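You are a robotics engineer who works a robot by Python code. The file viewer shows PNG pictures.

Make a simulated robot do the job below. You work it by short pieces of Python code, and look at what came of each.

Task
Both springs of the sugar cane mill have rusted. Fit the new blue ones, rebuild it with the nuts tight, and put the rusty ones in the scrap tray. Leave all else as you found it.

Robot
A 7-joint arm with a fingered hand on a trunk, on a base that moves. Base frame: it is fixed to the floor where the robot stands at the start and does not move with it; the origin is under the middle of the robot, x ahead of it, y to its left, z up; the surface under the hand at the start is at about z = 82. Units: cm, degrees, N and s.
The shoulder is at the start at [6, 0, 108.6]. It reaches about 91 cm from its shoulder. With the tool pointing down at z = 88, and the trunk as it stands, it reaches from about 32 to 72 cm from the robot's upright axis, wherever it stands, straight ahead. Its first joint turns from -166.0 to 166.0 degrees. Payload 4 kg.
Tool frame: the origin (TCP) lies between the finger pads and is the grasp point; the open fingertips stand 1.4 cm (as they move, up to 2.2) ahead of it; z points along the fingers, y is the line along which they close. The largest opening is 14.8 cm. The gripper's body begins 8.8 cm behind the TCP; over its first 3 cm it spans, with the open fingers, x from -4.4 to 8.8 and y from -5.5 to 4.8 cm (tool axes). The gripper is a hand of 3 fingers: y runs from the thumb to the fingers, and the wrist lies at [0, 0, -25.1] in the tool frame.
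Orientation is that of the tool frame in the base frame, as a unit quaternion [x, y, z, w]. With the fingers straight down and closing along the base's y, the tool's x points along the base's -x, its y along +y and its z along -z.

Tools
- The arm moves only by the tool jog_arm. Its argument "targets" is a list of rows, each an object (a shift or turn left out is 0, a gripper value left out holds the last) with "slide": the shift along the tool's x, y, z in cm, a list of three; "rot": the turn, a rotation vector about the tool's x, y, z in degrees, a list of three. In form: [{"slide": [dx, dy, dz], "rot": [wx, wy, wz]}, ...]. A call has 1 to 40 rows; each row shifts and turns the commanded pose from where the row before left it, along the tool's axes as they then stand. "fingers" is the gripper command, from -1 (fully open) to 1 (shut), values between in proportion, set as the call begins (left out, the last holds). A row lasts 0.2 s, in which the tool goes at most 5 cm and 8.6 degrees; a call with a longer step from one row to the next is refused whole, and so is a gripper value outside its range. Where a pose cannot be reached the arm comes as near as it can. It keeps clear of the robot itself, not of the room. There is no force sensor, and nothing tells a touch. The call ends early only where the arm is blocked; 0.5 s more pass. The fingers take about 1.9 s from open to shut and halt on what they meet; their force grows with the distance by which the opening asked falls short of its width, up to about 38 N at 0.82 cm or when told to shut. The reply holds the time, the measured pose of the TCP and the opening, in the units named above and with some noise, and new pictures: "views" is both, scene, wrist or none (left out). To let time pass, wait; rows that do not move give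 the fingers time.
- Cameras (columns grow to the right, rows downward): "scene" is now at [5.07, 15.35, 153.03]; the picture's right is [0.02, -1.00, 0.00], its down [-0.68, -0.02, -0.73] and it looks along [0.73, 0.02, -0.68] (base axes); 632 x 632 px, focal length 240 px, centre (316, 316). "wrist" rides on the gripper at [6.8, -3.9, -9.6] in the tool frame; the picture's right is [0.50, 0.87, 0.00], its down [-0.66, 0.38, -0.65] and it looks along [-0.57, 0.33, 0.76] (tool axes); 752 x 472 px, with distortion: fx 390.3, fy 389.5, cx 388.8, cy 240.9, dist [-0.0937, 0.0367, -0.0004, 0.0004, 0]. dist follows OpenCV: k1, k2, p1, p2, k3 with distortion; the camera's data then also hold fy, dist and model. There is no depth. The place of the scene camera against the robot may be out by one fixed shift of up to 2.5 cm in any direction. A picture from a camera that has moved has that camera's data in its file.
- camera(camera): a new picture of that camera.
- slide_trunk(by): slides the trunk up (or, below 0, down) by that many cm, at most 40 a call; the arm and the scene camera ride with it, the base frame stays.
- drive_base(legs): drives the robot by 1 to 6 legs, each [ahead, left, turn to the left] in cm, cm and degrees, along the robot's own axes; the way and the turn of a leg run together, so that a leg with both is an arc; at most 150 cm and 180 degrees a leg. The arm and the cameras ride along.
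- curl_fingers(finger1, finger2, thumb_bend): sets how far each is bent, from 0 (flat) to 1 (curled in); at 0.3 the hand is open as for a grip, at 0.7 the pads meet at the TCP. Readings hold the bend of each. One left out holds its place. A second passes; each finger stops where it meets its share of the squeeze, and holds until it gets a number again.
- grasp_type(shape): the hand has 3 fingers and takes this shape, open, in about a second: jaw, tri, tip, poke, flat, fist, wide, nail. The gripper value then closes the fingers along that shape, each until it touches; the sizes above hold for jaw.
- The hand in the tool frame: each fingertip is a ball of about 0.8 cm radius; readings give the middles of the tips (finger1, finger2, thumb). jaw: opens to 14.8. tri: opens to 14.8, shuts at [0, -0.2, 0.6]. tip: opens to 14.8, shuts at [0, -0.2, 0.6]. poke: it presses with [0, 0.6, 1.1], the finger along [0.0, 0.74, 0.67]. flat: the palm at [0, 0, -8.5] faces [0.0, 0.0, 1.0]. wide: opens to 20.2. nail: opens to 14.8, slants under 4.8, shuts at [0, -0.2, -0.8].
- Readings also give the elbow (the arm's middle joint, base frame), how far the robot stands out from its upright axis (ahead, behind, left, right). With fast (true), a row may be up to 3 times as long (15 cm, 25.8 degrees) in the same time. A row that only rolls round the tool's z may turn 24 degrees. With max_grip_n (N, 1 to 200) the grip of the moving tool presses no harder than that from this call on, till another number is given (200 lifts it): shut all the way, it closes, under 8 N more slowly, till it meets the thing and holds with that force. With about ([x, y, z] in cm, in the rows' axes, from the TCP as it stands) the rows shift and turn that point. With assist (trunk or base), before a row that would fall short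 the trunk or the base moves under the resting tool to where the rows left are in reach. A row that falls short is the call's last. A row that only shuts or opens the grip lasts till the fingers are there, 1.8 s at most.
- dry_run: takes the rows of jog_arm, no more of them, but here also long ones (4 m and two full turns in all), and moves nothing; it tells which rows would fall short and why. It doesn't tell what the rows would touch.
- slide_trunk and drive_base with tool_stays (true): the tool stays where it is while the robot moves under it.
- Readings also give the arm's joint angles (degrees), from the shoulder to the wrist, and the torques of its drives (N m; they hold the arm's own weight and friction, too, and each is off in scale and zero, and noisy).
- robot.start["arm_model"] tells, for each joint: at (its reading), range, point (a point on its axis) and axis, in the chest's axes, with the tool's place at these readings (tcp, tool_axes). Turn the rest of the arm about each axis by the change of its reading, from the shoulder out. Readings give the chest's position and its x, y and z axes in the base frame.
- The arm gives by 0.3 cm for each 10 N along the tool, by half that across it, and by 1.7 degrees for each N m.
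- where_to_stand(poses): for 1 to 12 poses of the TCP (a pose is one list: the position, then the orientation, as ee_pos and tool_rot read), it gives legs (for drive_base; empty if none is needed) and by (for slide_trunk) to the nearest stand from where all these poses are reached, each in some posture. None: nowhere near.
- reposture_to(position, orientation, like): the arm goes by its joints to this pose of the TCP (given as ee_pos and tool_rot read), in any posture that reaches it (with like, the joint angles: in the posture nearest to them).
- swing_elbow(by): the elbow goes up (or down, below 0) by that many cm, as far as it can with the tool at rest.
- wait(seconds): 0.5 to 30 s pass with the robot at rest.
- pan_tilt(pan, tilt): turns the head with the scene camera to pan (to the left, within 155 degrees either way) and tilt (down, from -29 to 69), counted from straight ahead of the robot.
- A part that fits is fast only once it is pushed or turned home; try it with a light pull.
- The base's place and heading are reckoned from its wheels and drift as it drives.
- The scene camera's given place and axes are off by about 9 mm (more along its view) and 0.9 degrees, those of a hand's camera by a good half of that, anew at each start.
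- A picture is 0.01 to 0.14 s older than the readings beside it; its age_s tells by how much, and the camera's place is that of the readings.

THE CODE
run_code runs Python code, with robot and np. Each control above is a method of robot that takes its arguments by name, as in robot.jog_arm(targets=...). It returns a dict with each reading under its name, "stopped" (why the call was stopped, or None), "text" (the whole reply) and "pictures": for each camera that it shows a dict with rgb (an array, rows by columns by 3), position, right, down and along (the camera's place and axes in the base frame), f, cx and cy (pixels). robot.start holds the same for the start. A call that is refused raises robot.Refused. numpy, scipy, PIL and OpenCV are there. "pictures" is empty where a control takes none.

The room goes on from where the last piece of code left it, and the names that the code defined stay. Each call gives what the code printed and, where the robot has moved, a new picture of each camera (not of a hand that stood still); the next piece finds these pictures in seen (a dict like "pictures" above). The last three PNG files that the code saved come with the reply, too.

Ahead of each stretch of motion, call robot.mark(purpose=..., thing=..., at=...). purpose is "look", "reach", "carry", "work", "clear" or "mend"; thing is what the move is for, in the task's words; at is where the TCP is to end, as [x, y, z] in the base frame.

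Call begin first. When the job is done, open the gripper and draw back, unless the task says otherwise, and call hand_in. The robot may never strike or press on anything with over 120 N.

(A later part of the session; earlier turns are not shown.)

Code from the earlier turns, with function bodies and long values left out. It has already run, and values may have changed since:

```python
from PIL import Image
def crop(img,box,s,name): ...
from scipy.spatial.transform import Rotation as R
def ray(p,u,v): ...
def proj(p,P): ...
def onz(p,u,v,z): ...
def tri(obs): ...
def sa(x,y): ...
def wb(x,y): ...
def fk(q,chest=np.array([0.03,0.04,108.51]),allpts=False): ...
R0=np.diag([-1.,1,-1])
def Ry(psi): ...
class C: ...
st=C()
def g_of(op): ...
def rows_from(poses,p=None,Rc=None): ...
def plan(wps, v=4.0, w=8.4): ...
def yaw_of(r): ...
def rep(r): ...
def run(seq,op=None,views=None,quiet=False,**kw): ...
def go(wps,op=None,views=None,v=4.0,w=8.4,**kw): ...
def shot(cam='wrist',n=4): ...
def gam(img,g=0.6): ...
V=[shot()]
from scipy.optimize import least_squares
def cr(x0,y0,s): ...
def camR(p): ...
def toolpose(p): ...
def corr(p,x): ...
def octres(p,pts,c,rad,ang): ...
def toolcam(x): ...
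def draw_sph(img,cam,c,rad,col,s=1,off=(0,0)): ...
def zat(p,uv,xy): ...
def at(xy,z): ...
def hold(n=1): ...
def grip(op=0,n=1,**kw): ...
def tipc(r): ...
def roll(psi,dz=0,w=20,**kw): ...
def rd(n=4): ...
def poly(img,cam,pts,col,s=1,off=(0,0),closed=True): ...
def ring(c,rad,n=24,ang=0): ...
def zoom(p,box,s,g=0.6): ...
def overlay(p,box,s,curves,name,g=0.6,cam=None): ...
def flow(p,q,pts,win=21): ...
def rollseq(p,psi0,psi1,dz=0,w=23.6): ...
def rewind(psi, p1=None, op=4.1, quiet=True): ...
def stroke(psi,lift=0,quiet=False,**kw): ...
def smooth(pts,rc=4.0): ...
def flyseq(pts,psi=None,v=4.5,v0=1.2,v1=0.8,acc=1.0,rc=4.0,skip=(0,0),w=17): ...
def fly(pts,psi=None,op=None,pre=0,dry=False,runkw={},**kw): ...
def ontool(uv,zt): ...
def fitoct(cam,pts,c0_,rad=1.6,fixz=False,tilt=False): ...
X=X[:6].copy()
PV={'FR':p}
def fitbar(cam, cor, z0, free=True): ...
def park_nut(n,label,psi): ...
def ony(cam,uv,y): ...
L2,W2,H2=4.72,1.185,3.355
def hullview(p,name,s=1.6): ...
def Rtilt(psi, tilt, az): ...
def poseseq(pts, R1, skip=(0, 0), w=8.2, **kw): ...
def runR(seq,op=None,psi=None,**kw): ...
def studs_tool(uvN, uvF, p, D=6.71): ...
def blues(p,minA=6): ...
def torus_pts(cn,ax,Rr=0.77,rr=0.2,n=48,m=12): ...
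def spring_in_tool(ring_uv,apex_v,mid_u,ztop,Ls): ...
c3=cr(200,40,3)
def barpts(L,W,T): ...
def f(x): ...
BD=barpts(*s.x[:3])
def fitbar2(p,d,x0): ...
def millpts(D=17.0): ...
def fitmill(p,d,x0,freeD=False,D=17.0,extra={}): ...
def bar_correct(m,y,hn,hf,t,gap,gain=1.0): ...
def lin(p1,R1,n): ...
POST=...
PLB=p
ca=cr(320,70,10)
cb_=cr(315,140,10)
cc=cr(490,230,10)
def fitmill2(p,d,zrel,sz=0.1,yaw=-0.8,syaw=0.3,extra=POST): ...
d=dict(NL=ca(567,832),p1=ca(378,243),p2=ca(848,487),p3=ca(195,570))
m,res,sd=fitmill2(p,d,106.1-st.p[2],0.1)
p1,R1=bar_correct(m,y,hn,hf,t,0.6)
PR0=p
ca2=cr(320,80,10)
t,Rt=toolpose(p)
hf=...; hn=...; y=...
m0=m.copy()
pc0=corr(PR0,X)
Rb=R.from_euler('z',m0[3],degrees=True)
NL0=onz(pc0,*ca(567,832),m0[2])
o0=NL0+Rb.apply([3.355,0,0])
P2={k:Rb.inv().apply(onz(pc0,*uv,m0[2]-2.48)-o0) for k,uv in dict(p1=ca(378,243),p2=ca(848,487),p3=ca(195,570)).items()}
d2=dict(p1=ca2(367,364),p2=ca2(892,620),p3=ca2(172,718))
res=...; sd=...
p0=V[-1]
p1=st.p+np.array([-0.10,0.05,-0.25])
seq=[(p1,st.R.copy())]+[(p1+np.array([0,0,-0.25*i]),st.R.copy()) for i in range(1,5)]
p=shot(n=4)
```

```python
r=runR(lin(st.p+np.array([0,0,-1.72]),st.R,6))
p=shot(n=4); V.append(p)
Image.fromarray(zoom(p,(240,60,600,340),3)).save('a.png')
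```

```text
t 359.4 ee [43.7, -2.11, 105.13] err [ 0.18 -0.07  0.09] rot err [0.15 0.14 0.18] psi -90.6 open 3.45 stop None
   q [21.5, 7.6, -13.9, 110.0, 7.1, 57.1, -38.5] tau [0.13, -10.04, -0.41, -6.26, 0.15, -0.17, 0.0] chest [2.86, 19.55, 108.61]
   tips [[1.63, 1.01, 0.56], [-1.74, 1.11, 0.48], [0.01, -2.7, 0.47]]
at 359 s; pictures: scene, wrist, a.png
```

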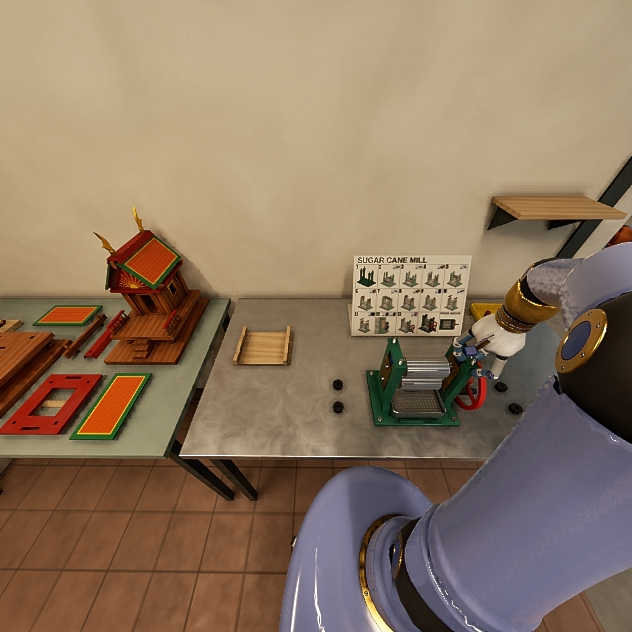

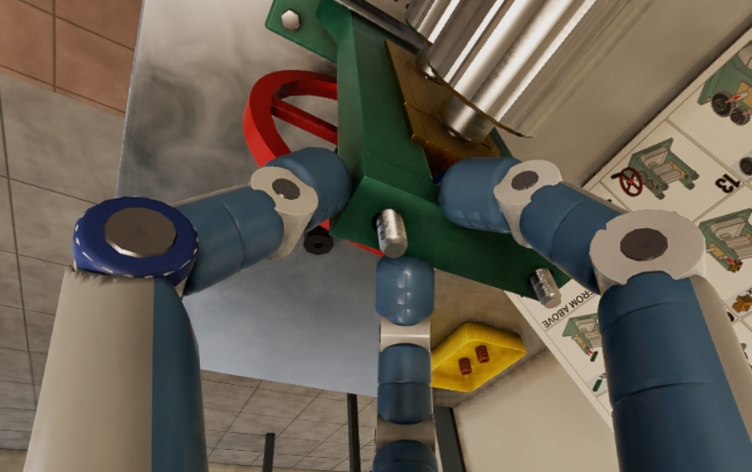

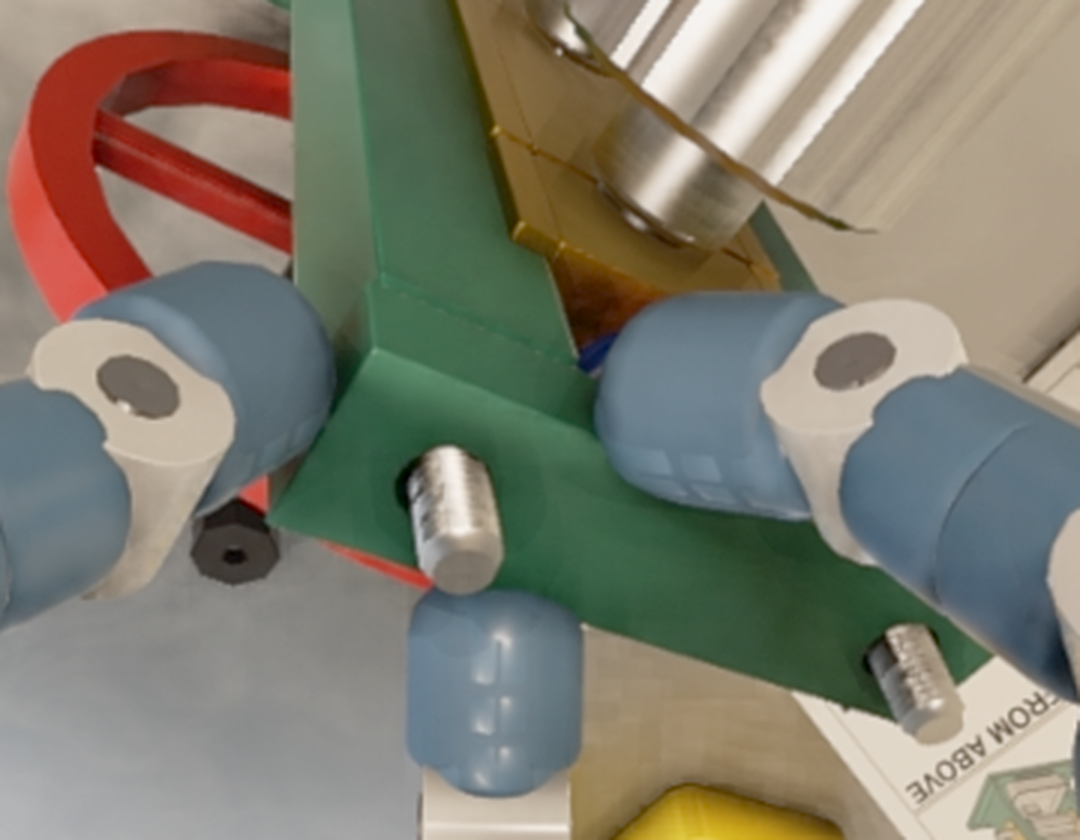

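```python
r=runR(lin(st.p+np.array([0,0,-0.1]),st.R,1))
robot.mark(purpose='clear',thing='right top bar',at=[43.5,-2.0,111])
r=runR([(st.p.copy(),st.R.copy())],op=6.0,max_grip_n=12)
p=shot(n=4); V.append(p); PRB=p
Image.fromarray(zoom(p,(240,60,600,340),3)).save('a.png')
```

```text
t 360.1 ee [43.67, -2.11, 105.09] err [ 0.15 -0.07  0.15] rot err [ 0.15 -0.03  0.1 ] psi -90.6 open 3.56 stop None
   q [21.6, 7.5, -14.0, 110.1, 7.2, 56.9, -38.6] tau [0.19, -9.05, -0.52, -5.86, 0.01, -0.07, 0.0] chest [2.85, 19.56, 108.62]
   tips [[1.72, 1.02, 0.54], [-1.74, 1.11, 0.48], [0.01, -2.7, 0.47]]
t 361.4 ee [43.69, -2.0, 104.95] err [0.17 0.04 0.01] rot err [ 0.15 -0.03  0.1 ] psi -90.6 open 6.02 stop None
   q [21.6, 7.6, -14.0, 110.2, 7.2, 56.8, -38.6] tau [0.25, -8.94, -0.32, -6.02, 0.08, -0.13, 0.03] chest [2.85, 19.56, 108.61]
   tips [[3.24, 1.88, 0.55], [-3.24, 1.89, 0.61], [-0.05, -3.8, 0.61]]
at 361 s; pictures: scene, wrist, a.png
```

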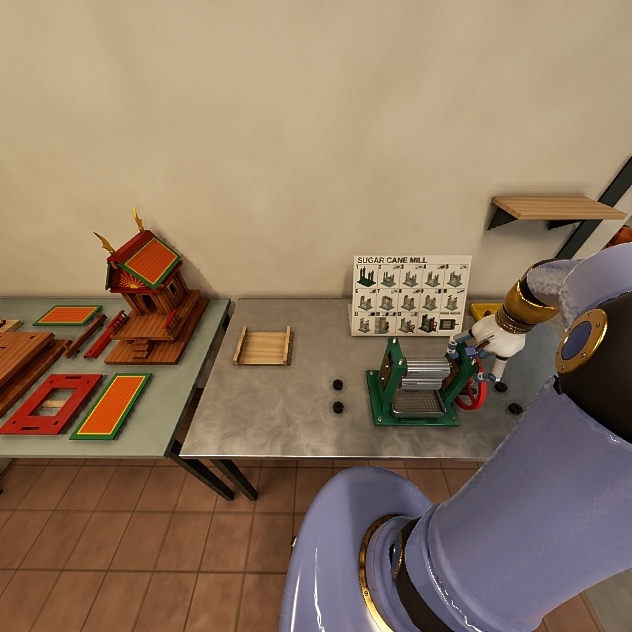

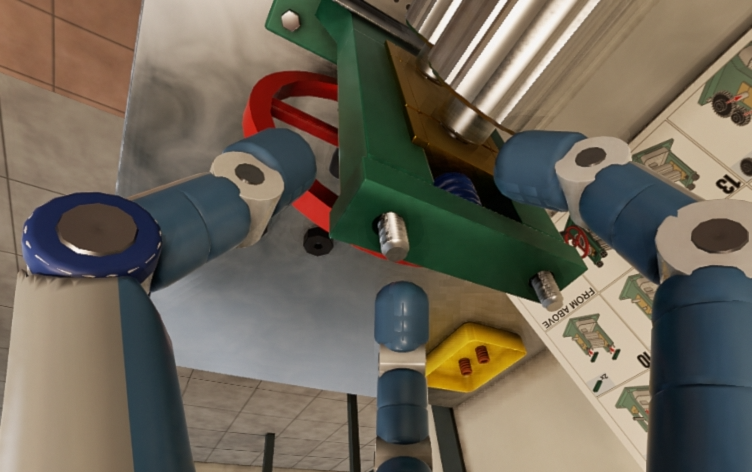

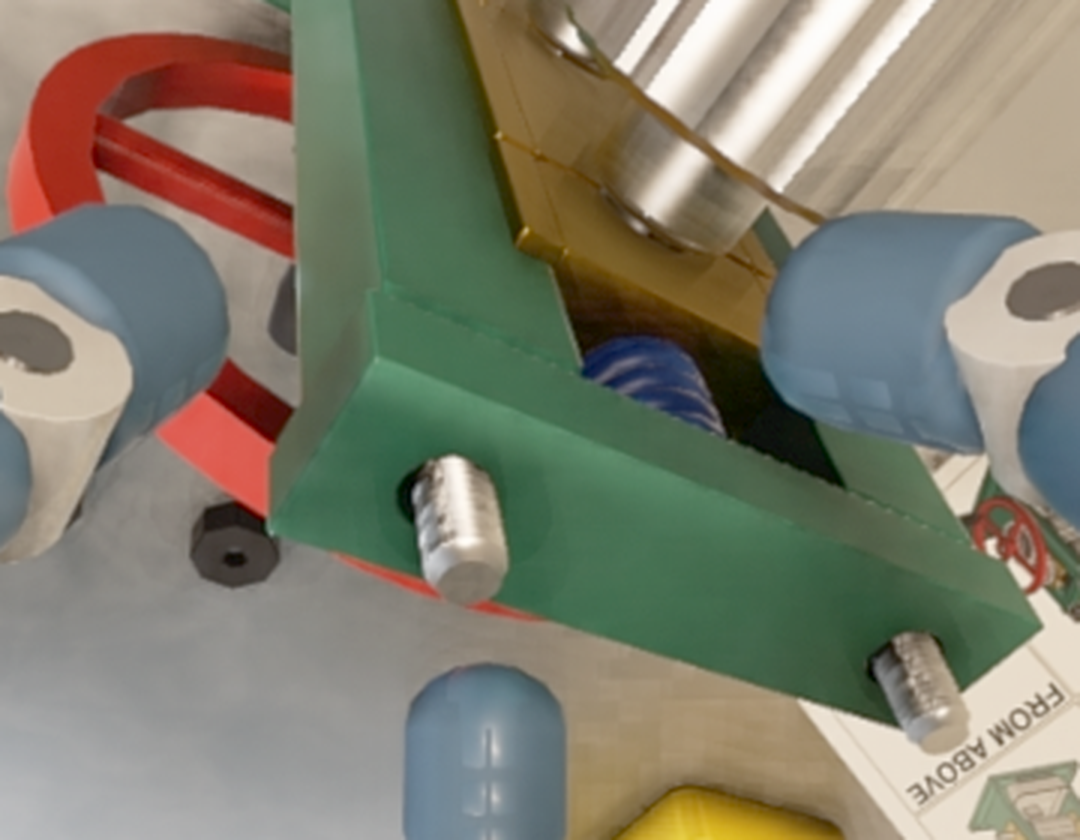

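```python
c3b=cr(240,60,3)
a,b,mid,yaw=studs_tool(c3b(468,582),c3b(943,736),PRB); print(st.p+a,st.p+b,yaw)
STUD={'NR':st.p+a,'FR':st.p+b}
a,b,mid,yaw=studs_tool(c3(490,604),c3(1019,799),PLB); STUD['NL']=PLB['cmd'][0]+a; STUD['FL']=PLB['cmd'][0]+b
print(STUD)
t,Rt=toolpose(PRB); print('FR nut',onz(corr(PRB,X),*c3b(234,558),84.2)-t+st.p)
seq=poseseq([at(st.p,111.5),at((41.95,-23.4),109),at((41.95,-23.4),87.5)],Ry(15),skip=(3,3))
print(len(seq)); print(robot.dry_run(targets=rows_from(seq+[(at((41.95,-23.4),84.05),Ry(15))]))['text'])
for n in ('NR','FR','NL','FL'):
    if n in PV: print(n,PV[n]['cmd'][0],np.degrees(np.arctan2((PV[n]['cmd'][1]@R0.T)[1,0],(PV[n]['cmd'][1]@R0.T)[0,0])))
ims=[zoom(PV[n],(300,130,510,340),2.5) for n in PV]; Image.fromarray(np.hstack(ims)).save('a.png')
```

```text
[ 43.04  -2.1  106.01] [ 49.75  -2.13 106.01] -0.2333007383881242
{'NR': array([ 43.04,  -2.1 , 106.01]), 'FR': array([ 49.75,  -2.13, 106.01]), 'NL': array([ 43.15,  14.88, 106.12]), 'FL': array([ 49.86,  14.84, 106.12])}
FR nut [ 48.74 -22.91  84.2 ]
17
every row is in reach
fingertips at the last pose, as now bent (base frame): [[38.4, -22.3, 83.4], [44.7, -20.6, 83.4], [42.9, -27.0, 83.4]]
FR [ 49.   -23.    83.95] -59.99999999999999
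NL [42.   28.5  84.05] -89.99999999999999
FL [49.5  28.5  84.05] -70.0
at 361 s; pictures: scene, wrist
```

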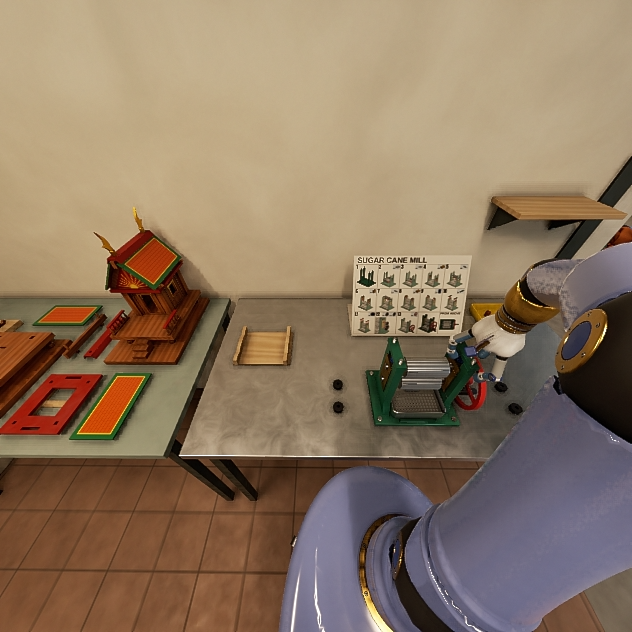

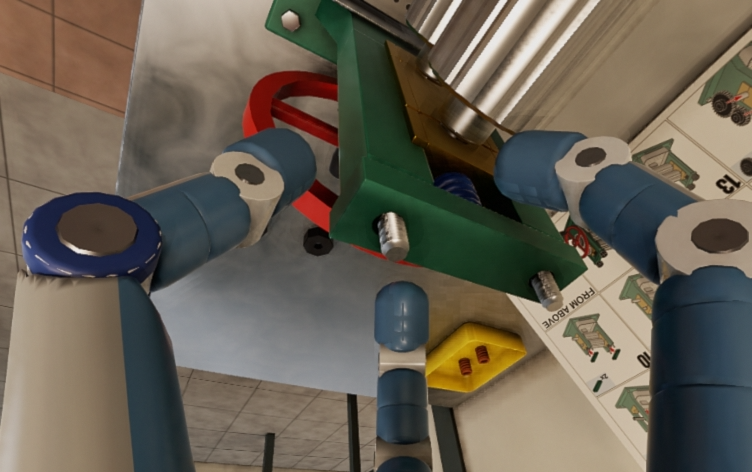

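```python
robot.mark(purpose='reach',thing='near right nut',at=[41.9,-23.4,84.05])
seq=poseseq([at(st.p,111.5),at((41.9,-23.4),109),at((41.9,-23.4),87.0)],Ry(5),skip=(3,3))
r=runR(seq,op=5.6,psi=5)
p=shot(n=4); V.append(p)
Image.fromarray(zoom(p,(310,70,500,260),5.5,0.45)).save('a.png')
print(r['text'])
```

```text
t 365.1 ee [41.84, -23.21, 87.09] err [-0.06  0.19  0.09] rot err [-0.01  0.23  0.04] psi 5 open 5.56 stop None
   q [49.4, 45.8, -4.5, 83.2, 4.1, 51.3, -150.2] tau [0.47, -17.1, -0.5, -5.23, 0.04, -0.12, -0.01] chest [2.85, 19.56, 108.6]
   tips [[3.11, 1.8, 0.63], [-3.08, 1.74, 0.58], [0.07, -3.49, 0.6]]
time_s: 365.1
ee_pos: [41.84, -23.21, 87.09]
tool_rot: [-0.044, 0.999, 0.0, -0.002]
opening: 5.56
shape: jaw
bend: [0.55, 0.55, 0.55]
fingertips: [[3.11, 1.8, 0.63], [-3.08, 1.74, 0.58], [0.07, -3.49, 0.6]]
joint angles: [49.4, 45.8, -4.5, 83.2, 4.1, 51.3, -150.2]
joint torques: [0.47, -17.1, -0.5, -5.23, 0.04, -0.12, -0.01]
elbow: [26.13, -1.11, 129.45]
joints allow a turn about the tool's z of: [360.0, -60.0]
trunk travel left (down, up): [-52.1, 6.9]
robot x, y, heading: [2.8, 19.68, -0.3]
stands out: [45.4, 30.4, 33.0, 50.3]
chest position: [2.85, 19.56, 108.6]
chest axes: [[1.0, -0.0009, 0.0], [0.0009, 1.0, 0.0], [0.0, 0.0, 1.0]]
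head pan, tilt: [1.3, 42.8]
at 365 s; pictures: scene, wrist, a.png
```

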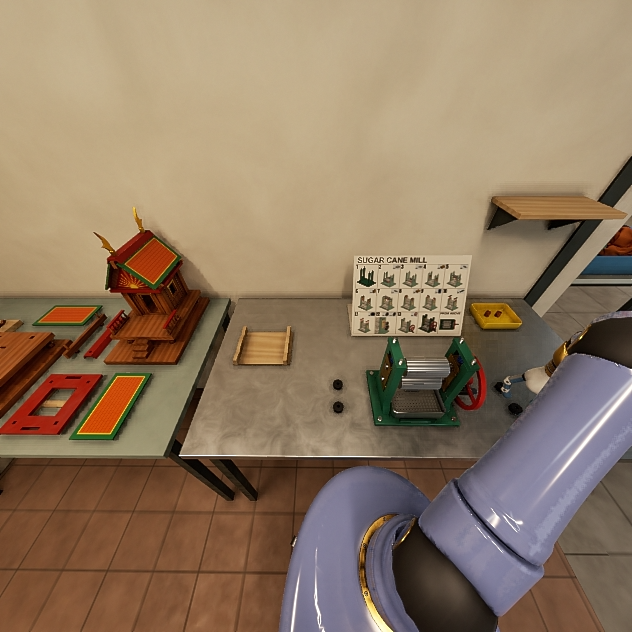

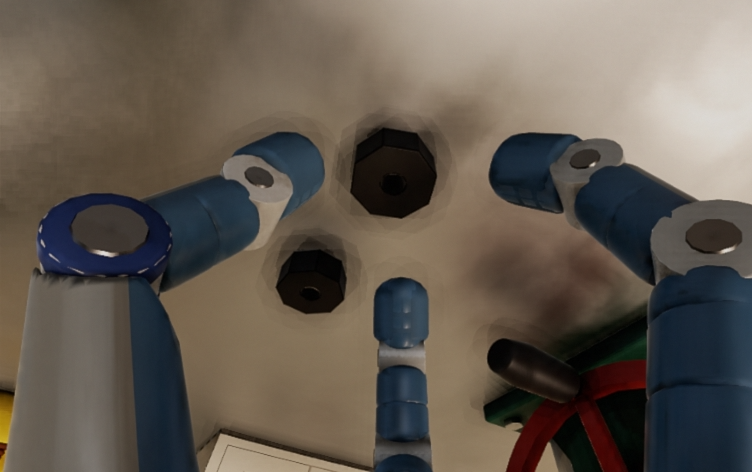

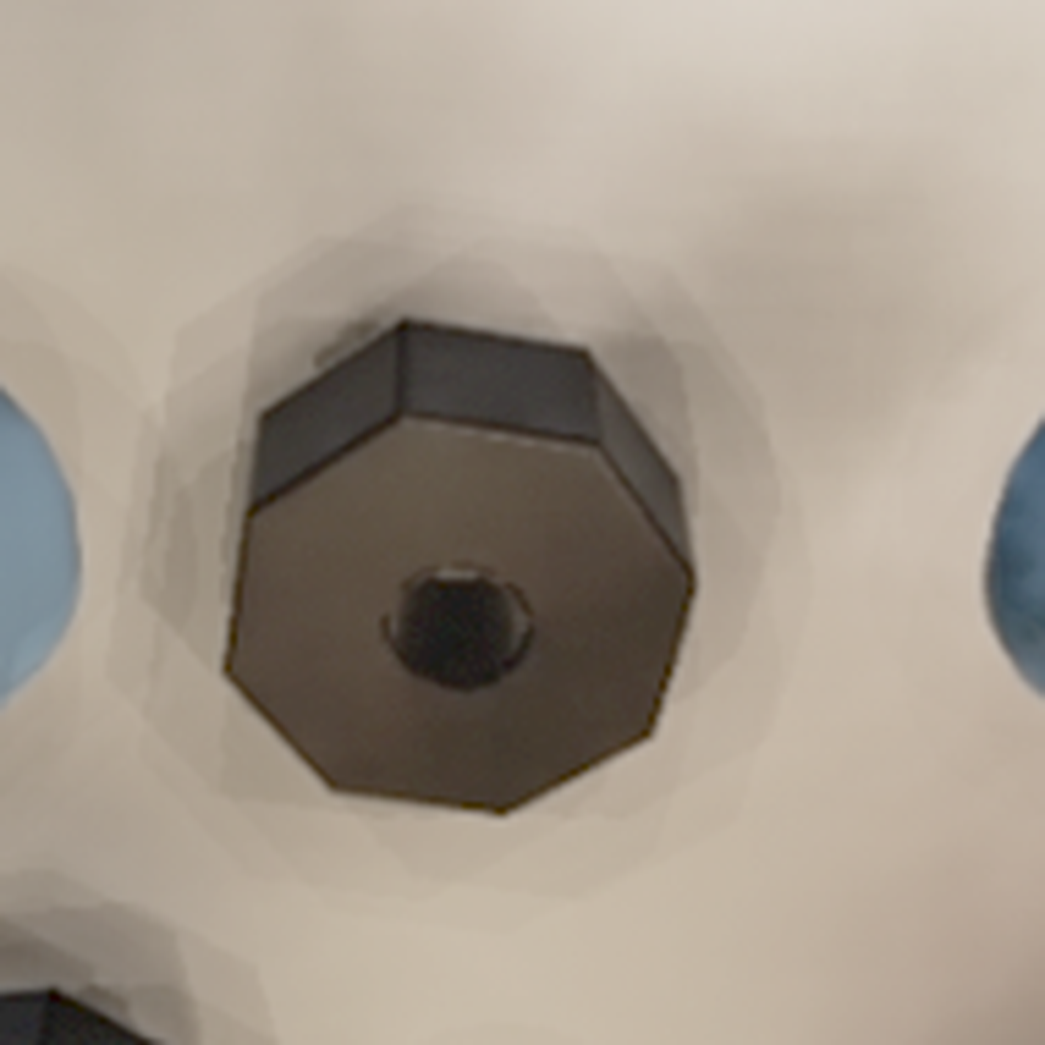

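```python
c55=cr(310,70,5.5)
def nutfit(p,pts,z,tilt=False,fixz=False):
    t,Rt=toolpose(p); pc=corr(p,X); c0=onz(pc,*np.mean(pts,0),z+t[2]-p['cmd'][0][2])
    x,rms=fitoct(pc,np.array(pts),c0,tilt=tilt,fixz=fixz)
    c=x[:3]-t+p['cmd'][0]
    print('nut st',np.round(c,2),'rel',np.round(x[:3]-t,2),'tool',np.round(Rt.T@(x[:3]-t),2),'phase',round(x[3]%45,1),'tilt',np.round(x[4:6],1),'rms',round(rms,2))
    return c,x
p=V[-1]
c,x=nutfit(p,[c55(*q) for q in [(402,413),(599,443),(694,580),(651,735),(503,813),(333,789),(226,668),(250,515)]],84.2)
print(onz(corr(p,X),310,294,84.2)-toolpose(p)[0]+st.p)
# phases at which the nuts were gripped before (thumb direction against the vertices)
for i in (4,6,9,18,19,37,42): print(i,V[i]['read']['opening'],V[i]['read']['fingertips'])
Image.fromarray(np.vstack([np.hstack([zoom(V[i],(320,150,490,320),2.0,0.45) for i in row]) for row in [(4,9,18),(19,37,42)]])).save('a.png')
```

```text
nut st [ 42.21 -23.65  84.1 ] rel [ 0.31 -0.25 -2.9 ] tool [-0.29 -0.28  2.89] phase 2.3 tilt [0. 0.] rms 0.3
[ 49.28 -23.36  84.22]
4 2.81 [[1.69, 0.97, 0.52], [-1.72, 0.92, 0.53], [0.07, -1.9, 0.37]]
6 2.81 [[1.81, 1.06, 0.49], [-1.57, 1.05, 0.54], [0.07, -1.9, 0.37]]
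9 2.71 [[1.62, 1.04, 0.44], [-1.82, 0.85, 0.57], [-0.02, -1.94, 0.52]]
18 2.41 [[1.77, 1.03, 0.53], [-1.75, 1.08, 0.49], [0.01, -2.01, 0.57]]
19 2.76 [[1.83, 1.01, 0.6], [-1.83, 1.1, 0.54], [0.02, -2.06, 0.6]]
37 2.55 [[1.99, 0.98, 0.55], [-1.74, 1.1, 0.54], [-0.05, -2.09, 0.6]]
42 2.59 [[1.71, 1.1, 0.56], [-1.9, 1.06, 0.69], [0.03, -1.99, 0.59]]
at 365 s; pictures: a.png
```

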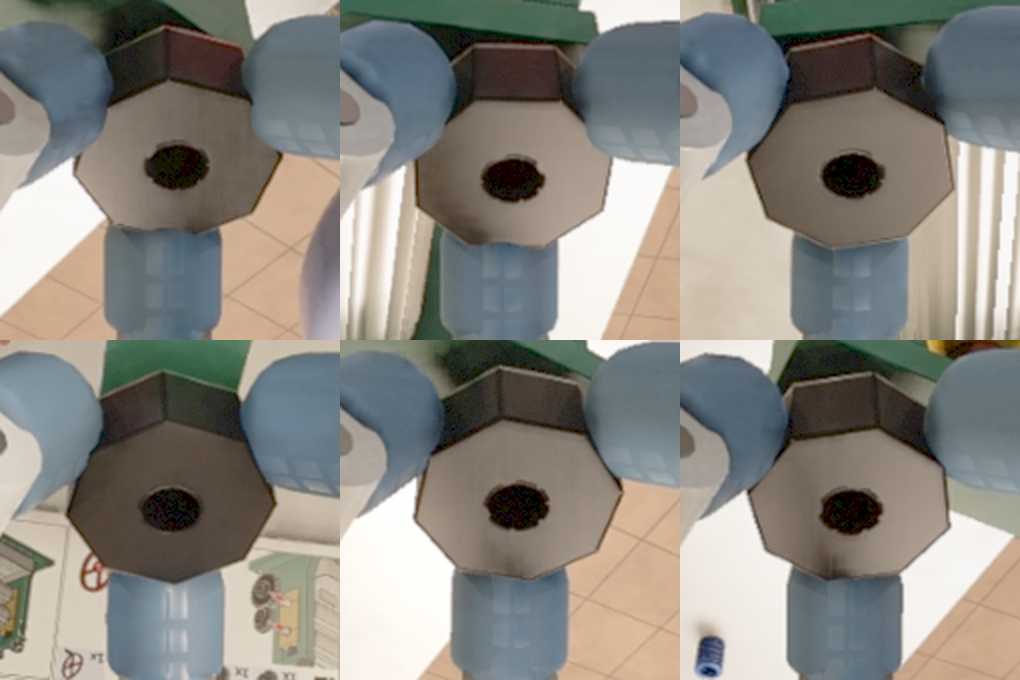

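```python
def pick_nut(c,psi,z=84.05):
    z0=st.p[2]
    r=run([(at(c,z0-1.2),(psi+st.psi)/2),(at(c,z+0.8),psi),(at(c,z+0.25),psi),(at(c,z),psi)],op=4.8,quiet=True)
    r=run(hold(1),op=0,max_grip_n=7)
    p=shot(n=3); V.append(p); return p
cN=c.copy()
p=pick_nut(c,2.5)
Image.fromarray(zoom(p,(320,150,490,320),6,0.45)).save('a.png')
```

```text
t 367.5 ee [42.1, -23.62, 83.91] err [-0.11  0.03 -0.14] rot err [0.22 0.23 0.14] psi 2.5 open 2.74 stop None
   q [49.3, 49.6, -4.6, 82.0, 4.6, 48.9, -148.2] tau [0.07, -17.03, -0.7, -5.45, -0.02, -0.03, 0.03] chest [2.85, 19.55, 108.6]
   tips [[1.65, 1.02, 0.64], [-2.0, 1.16, 0.66], [0.04, -2.12, 0.49]]
at 368 s; pictures: scene, wrist, a.png
```

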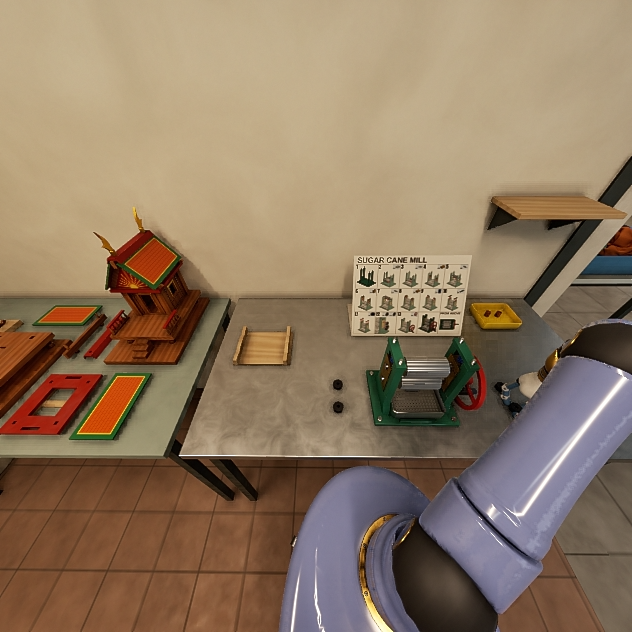

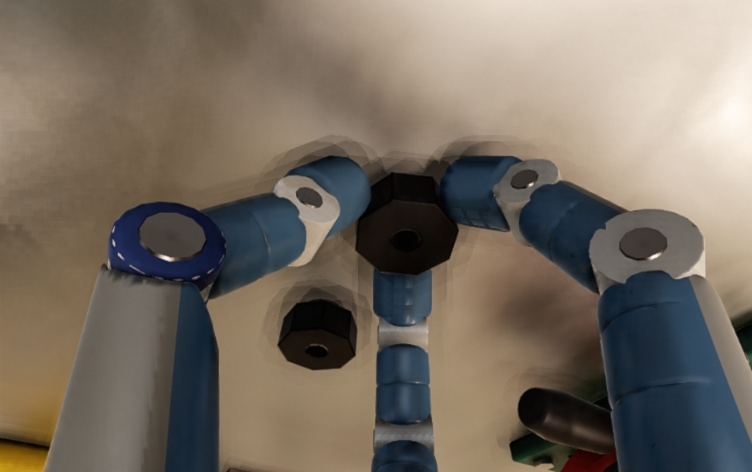

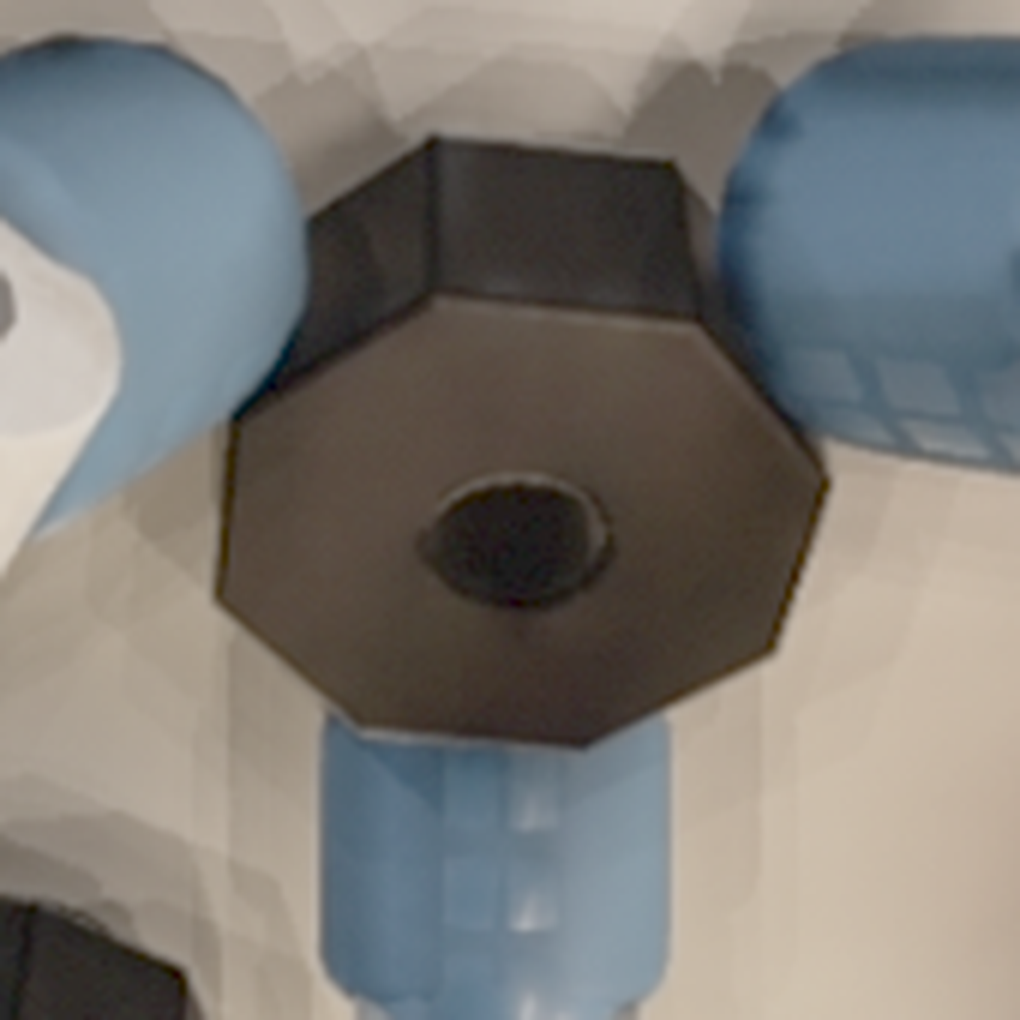

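```python
robot.mark(purpose='carry',thing='near right nut',at=list(at(STUD['NR'],107.1)))
S=STUD['NR']
seq=flyseq([at(cN,111.5),at(S,110.6)],42,skip=(4,2),rc=7,w=8.4,v0=0.8)
print(len(seq)); 
print(robot.dry_run(targets=rows_from([(q,Ry(ps)) for q,ps in seq+[(at(S,107),42),(at(S,107),-100),(at(S,107),-200),(at(S,107),-290),(at(S,107),-300),(at(S,107),-310)]]))['text'])
r=run(seq)
p=shot(n=4); V.append(p)
Image.fromarray(zoom(p,(320,90,510,300),5,0.5)).save('a.png')
print([l for l in r['text'].split('\n') if 'allow' in l or 'elbow' in l])
```

```text
14
every row is in reach
fingertips at the last pose, as now bent (base frame): [[41.3, -2.7, 106.3], [43.5, 0.1, 106.3], [44.8, -3.4, 106.4]]
t 370.7 ee [43.11, -2.11, 110.35] err [ 0.07 -0.01 -0.25] rot err [ 0.07  0.15 -0.16] psi 42.0 open 2.73 stop None
   q [38.4, 8.5, 6.9, 98.3, -1.2, 73.4, -163.2] tau [0.08, -9.36, 0.08, -6.63, 0.06, 0.04, 0.0] chest [2.98, 19.62, 108.7]
   tips [[1.65, 1.02, 0.64], [-2.0, 1.16, 0.66], [0.04, -2.12, 0.49]]
['elbow: [15.81, 14.66, 141.32]', "joints allow a turn about the tool's z of: [340.0, -10.0]"]
at 371 s; pictures: scene, wrist, a.png
```

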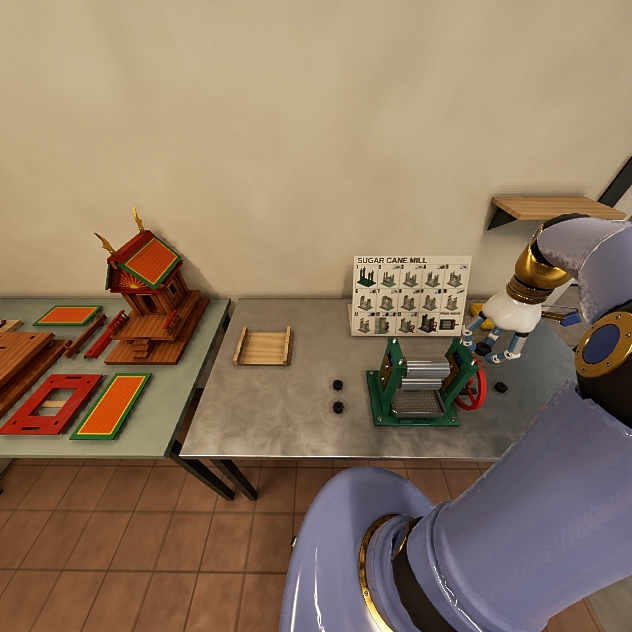

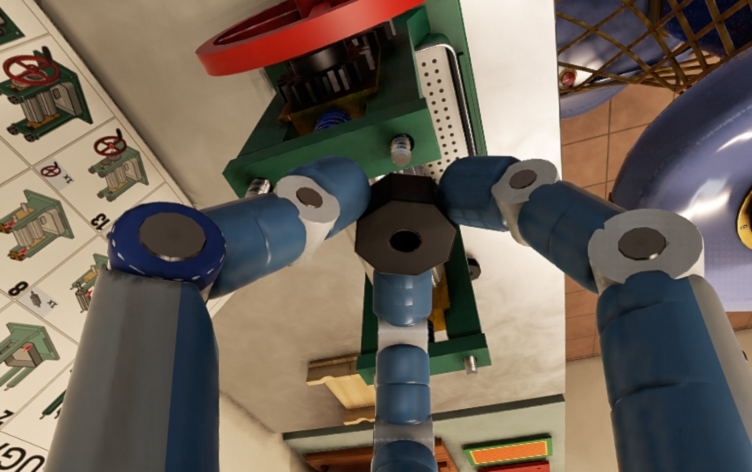

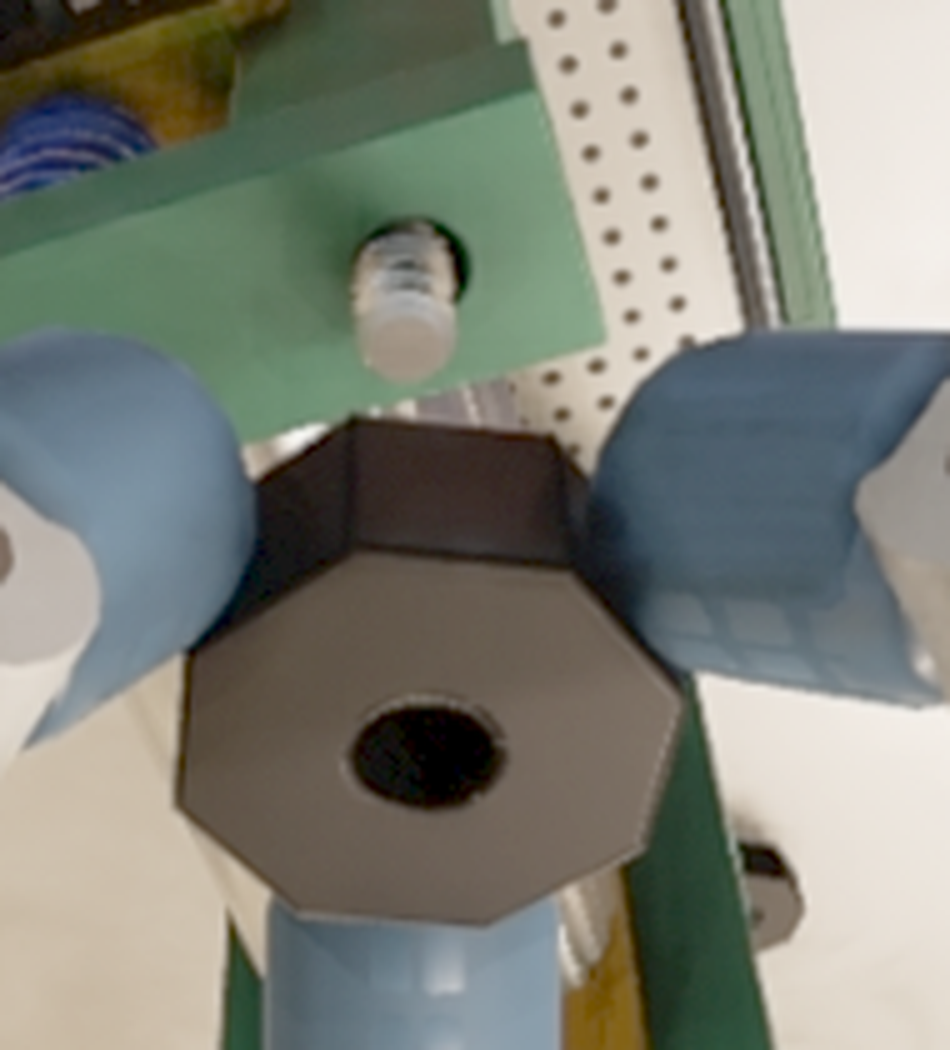

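```python
p=V[-1]
a=zoom(p,(375,120,435,180),9,0.8); b=zoom(p,(440,330,500,390),9,0.8)
c_=zoom(p,(215,145,275,205),9,0.8); d_=zoom(p,(400,90,460,150),9,0.8)
Image.fromarray(np.vstack([np.hstack([a,b]),np.hstack([c_,d_])])).save('a.png')
c5=cr(320,90,5)
c,x=nutfit(p,[c5(*q) for q in [(352,546),(571,568),(683,706),(641,850),(487,925),(297,915),(176,803),(187,653)]],110.7,tilt=True)
c,x=nutfit(p,[c5(*q) for q in [(352,546),(571,568),(683,706),(641,850),(487,925),(297,915),(176,803),(187,653)]],110.7,tilt=False)
```

```text
nut st [ 43.13  -2.01 110.9 ] rel [0.08 0.09 0.3 ] tool [-0.12  0.01 -0.3 ] phase 42.7 tilt [-0.5  1.3] rms 0.42
nut st [ 43.13  -1.98 110.86] rel [0.09 0.12 0.26] tool [-0.15  0.03 -0.26] phase 42.4 tilt [0. 0.] rms 0.54
at 371 s; pictures: a.png
```

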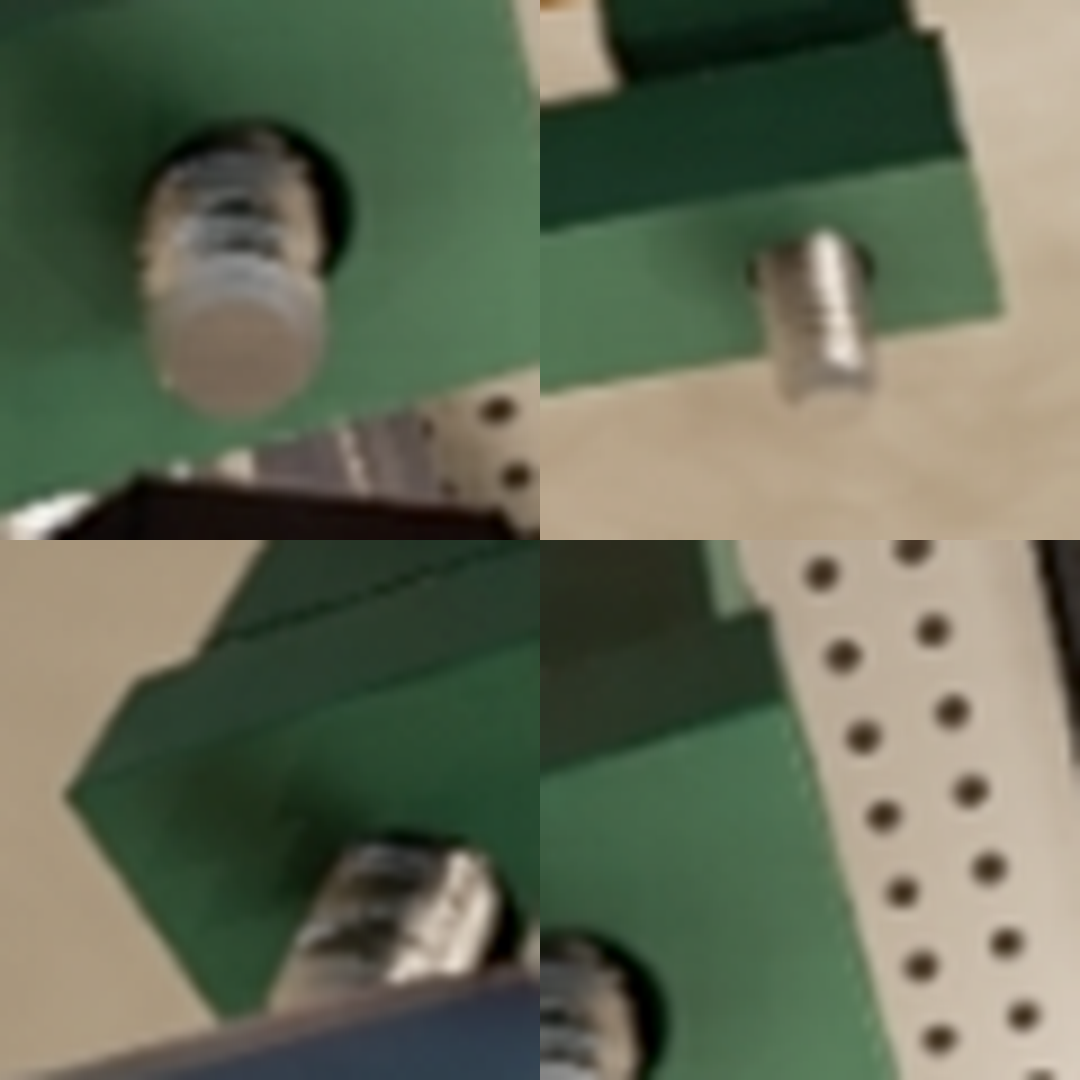

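```python
t,Rt=toolpose(p); pc=corr(p,X)
BD['nrb']=(-L2,-W2,-H2) if 'H2' in globals() and H2>1 else (-4.7617,-1.1853,-1.159); BD['frb']=(4.7617,-1.1853,-1.159)
def fitbarL(p,d,x0):
    pc=corr(p,X); t,_=toolpose(p)
    def f(y):
        Rb=R.from_euler('xyz',[y[4],y[5],y[3]],degrees=True); out=[]
        for k,uv in d.items(): out+=list((proj(pc,Rb.apply(BD[k])+y[:3])[0]-uv)/0.5)
        return out+[y[4]/0.3,y[5]/0.3]
    s=least_squares(f,list(x0)+[0,0,0]); y=s.x
    print('bar st',np.round(y[:3]-t+p['cmd'][0],2),'yaw',np.round(y[3:],2),'res',np.round(s.fun,1)); return y
y=fitbarL(p,dict(fr=cr(215,145,9)(65,255),nr=cr(400,90,9)(248,163),nl=c5(607,345)),[46.4,-2,104.8])
uS=cr(375,120,9)(238,360)
s1=onz(pc,*uS,y[2]+1.3); print('stud rel',s1-t,'st',s1-t+st.p)
a,b,mid,yaw=studs_tool(uS,cr(440,330,9)(296,408),p,D=17.0); print(a,yaw)
print('nut bottom centre - stud', x[:3]-[0,0,2.0]-s1)
```

```text
bar st [ 46.36  -2.15 104.82] yaw [-0.17  0.05  0.05] res [-0.1  0.1  0.2  0.5 -0.1 -0.6  0.2  0.2]
stud rel [ 0.04 -0.02 -4.48] st [ 43.08  -2.12 106.12]
[ 0.03 -0.06 -4.41] 89.46906423125776
nut bottom centre - stud [0.05 0.14 2.74]
at 371 s; pictures: none, as the robot has not moved
```

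```python
p0=V[-1]; z0=st.p[2]
A=st.p[:2]+np.array([-0.03,-0.13])
r=run([(at(A,z0-dz),st.psi) for dz in (1.0,1.9,2.4,2.7,3.0,3.25,3.45)])
p=shot(n=4); V.append(p)
Image.fromarray(zoom(p,(320,90,510,300),5,0.5)).save('a.png')
print(flow(p0,p,[c5(427,755),c5(352,546),c5(571,568)],15))
```

```text
t 372.5 ee [43.22, -2.07, 106.97] err [ 0.21  0.16 -0.18] rot err [ 0.17  0.19 -0.16] psi 42.0 open 2.77 stop None
   q [38.4, 10.1, 6.7, 102.7, -1.3, 67.7, -163.2] tau [0.17, -10.37, -0.19, -6.57, -0.09, -0.17, -0.01] chest [2.98, 19.63, 108.7]
   tips [[1.65, 1.02, 0.64], [-1.87, 1.17, 0.5], [0.04, -2.12, 0.49]]
[[ 0.71  1.05]
 [ 0.39 -0.07]
 [ 0.95 -0.56]]
at 373 s; pictures: scene, wrist, a.png
```

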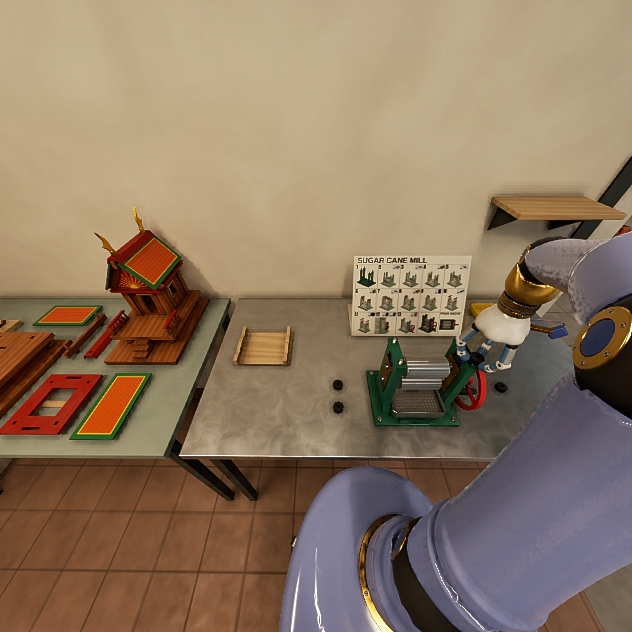

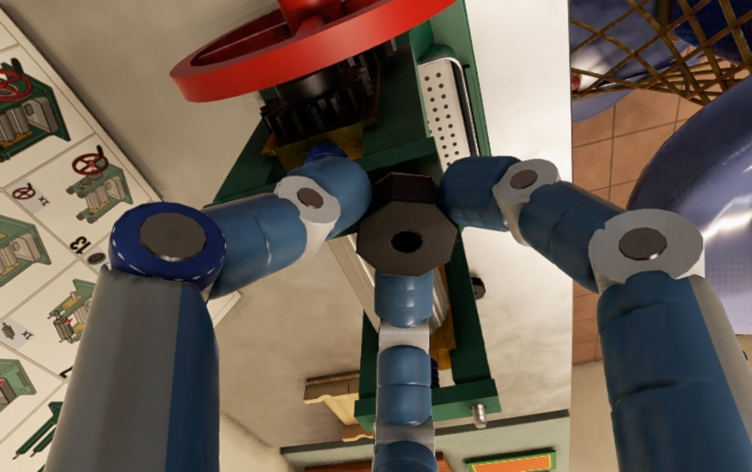

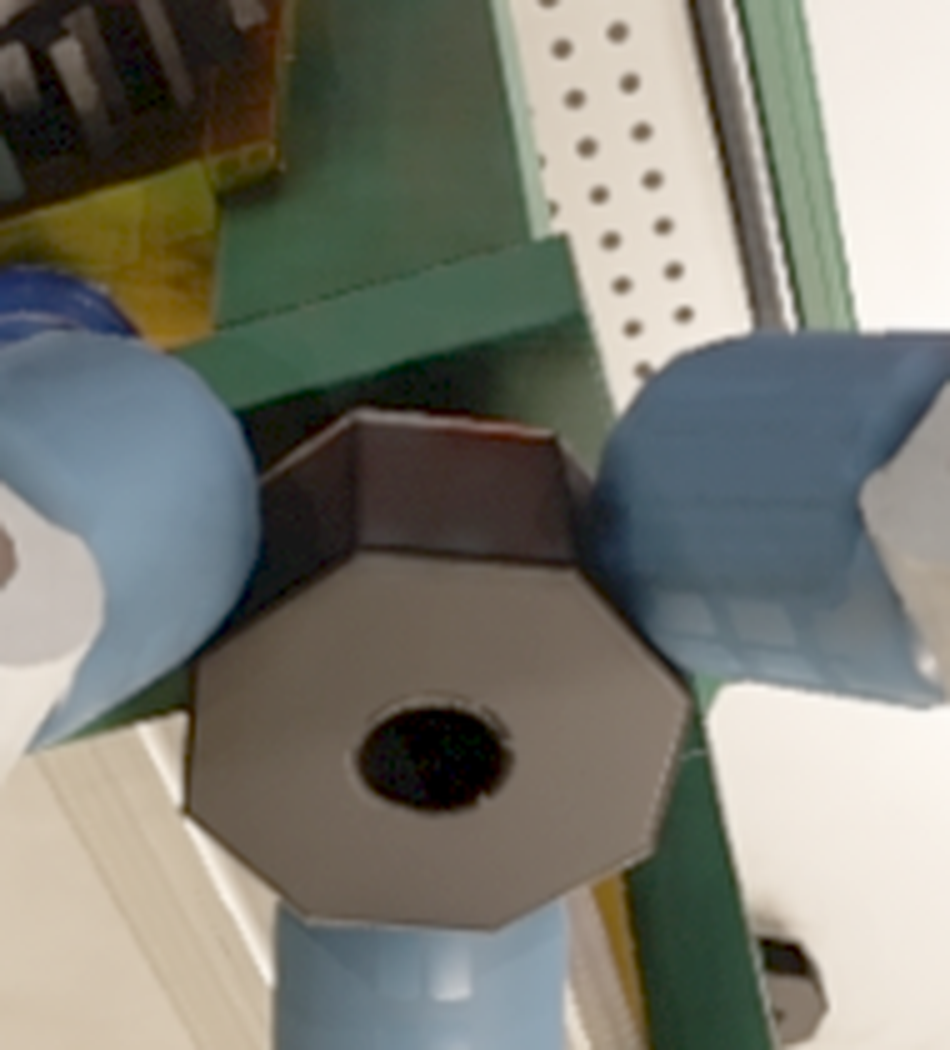

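```python
c,x=nutfit(p,[c5(*q) for q in [(356,547),(576,567),(689,706),(648,850),(496,929),(305,920),(184,808),(193,655)]],107.4,tilt=True)
robot.mark(purpose='work',thing='near right nut',at=list(at(c,106.6)))
A=np.array([43.08,-2.14])
r=run([(at(A,106.95),st.psi),(at(A,106.8),st.psi)],op=0,max_grip_n=9)
p=shot(n=3); V.append(p); pa=p
r=run(rollseq(st.p,st.psi,-48,w=15))
p=shot(n=3); V.append(p)
Image.fromarray(np.hstack([zoom(q,(320,130,490,310),3.2,0.5) for q in (pa,p)])).save('a.png')
```

```text
nut st [ 43.06  -2.12 107.45] rel [0.05 0.12 0.3 ] tool [-0.12  0.06 -0.3 ] phase 43.3 tilt [0.4 1. ] rms 0.45
t 373.2 ee [43.09, -2.19, 106.9] err [ 0.01 -0.05  0.1 ] rot err [ 0.02  0.26 -0.16] psi 42.0 open 2.68 stop None
   q [38.3, 10.1, 6.7, 102.8, -1.3, 67.4, -163.0] tau [-1.15, -7.3, 1.12, -4.84, 0.42, -0.24, 0.01] chest [2.94, 19.63, 108.71]
   tips [[1.65, 1.02, 0.64], [-1.8, 1.06, 0.57], [0.04, -2.12, 0.49]]
t 374.8 ee [43.0, -2.18, 106.89] err [-0.08 -0.04  0.09] rot err [ 0.1  -0.05  0.1 ] psi -48.0 open 2.74 stop None
   q [30.4, 9.9, -2.1, 103.1, 0.4, 67.2, -74.8] tau [0.0, -7.95, -0.64, -5.58, -0.16, -0.85, 0.02] chest [2.91, 19.53, 108.75]
   tips [[1.8, 0.93, 0.61], [-1.8, 1.06, 0.57], [0.01, -1.99, 0.46]]
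at 375 s; pictures: scene, wrist, a.png
```

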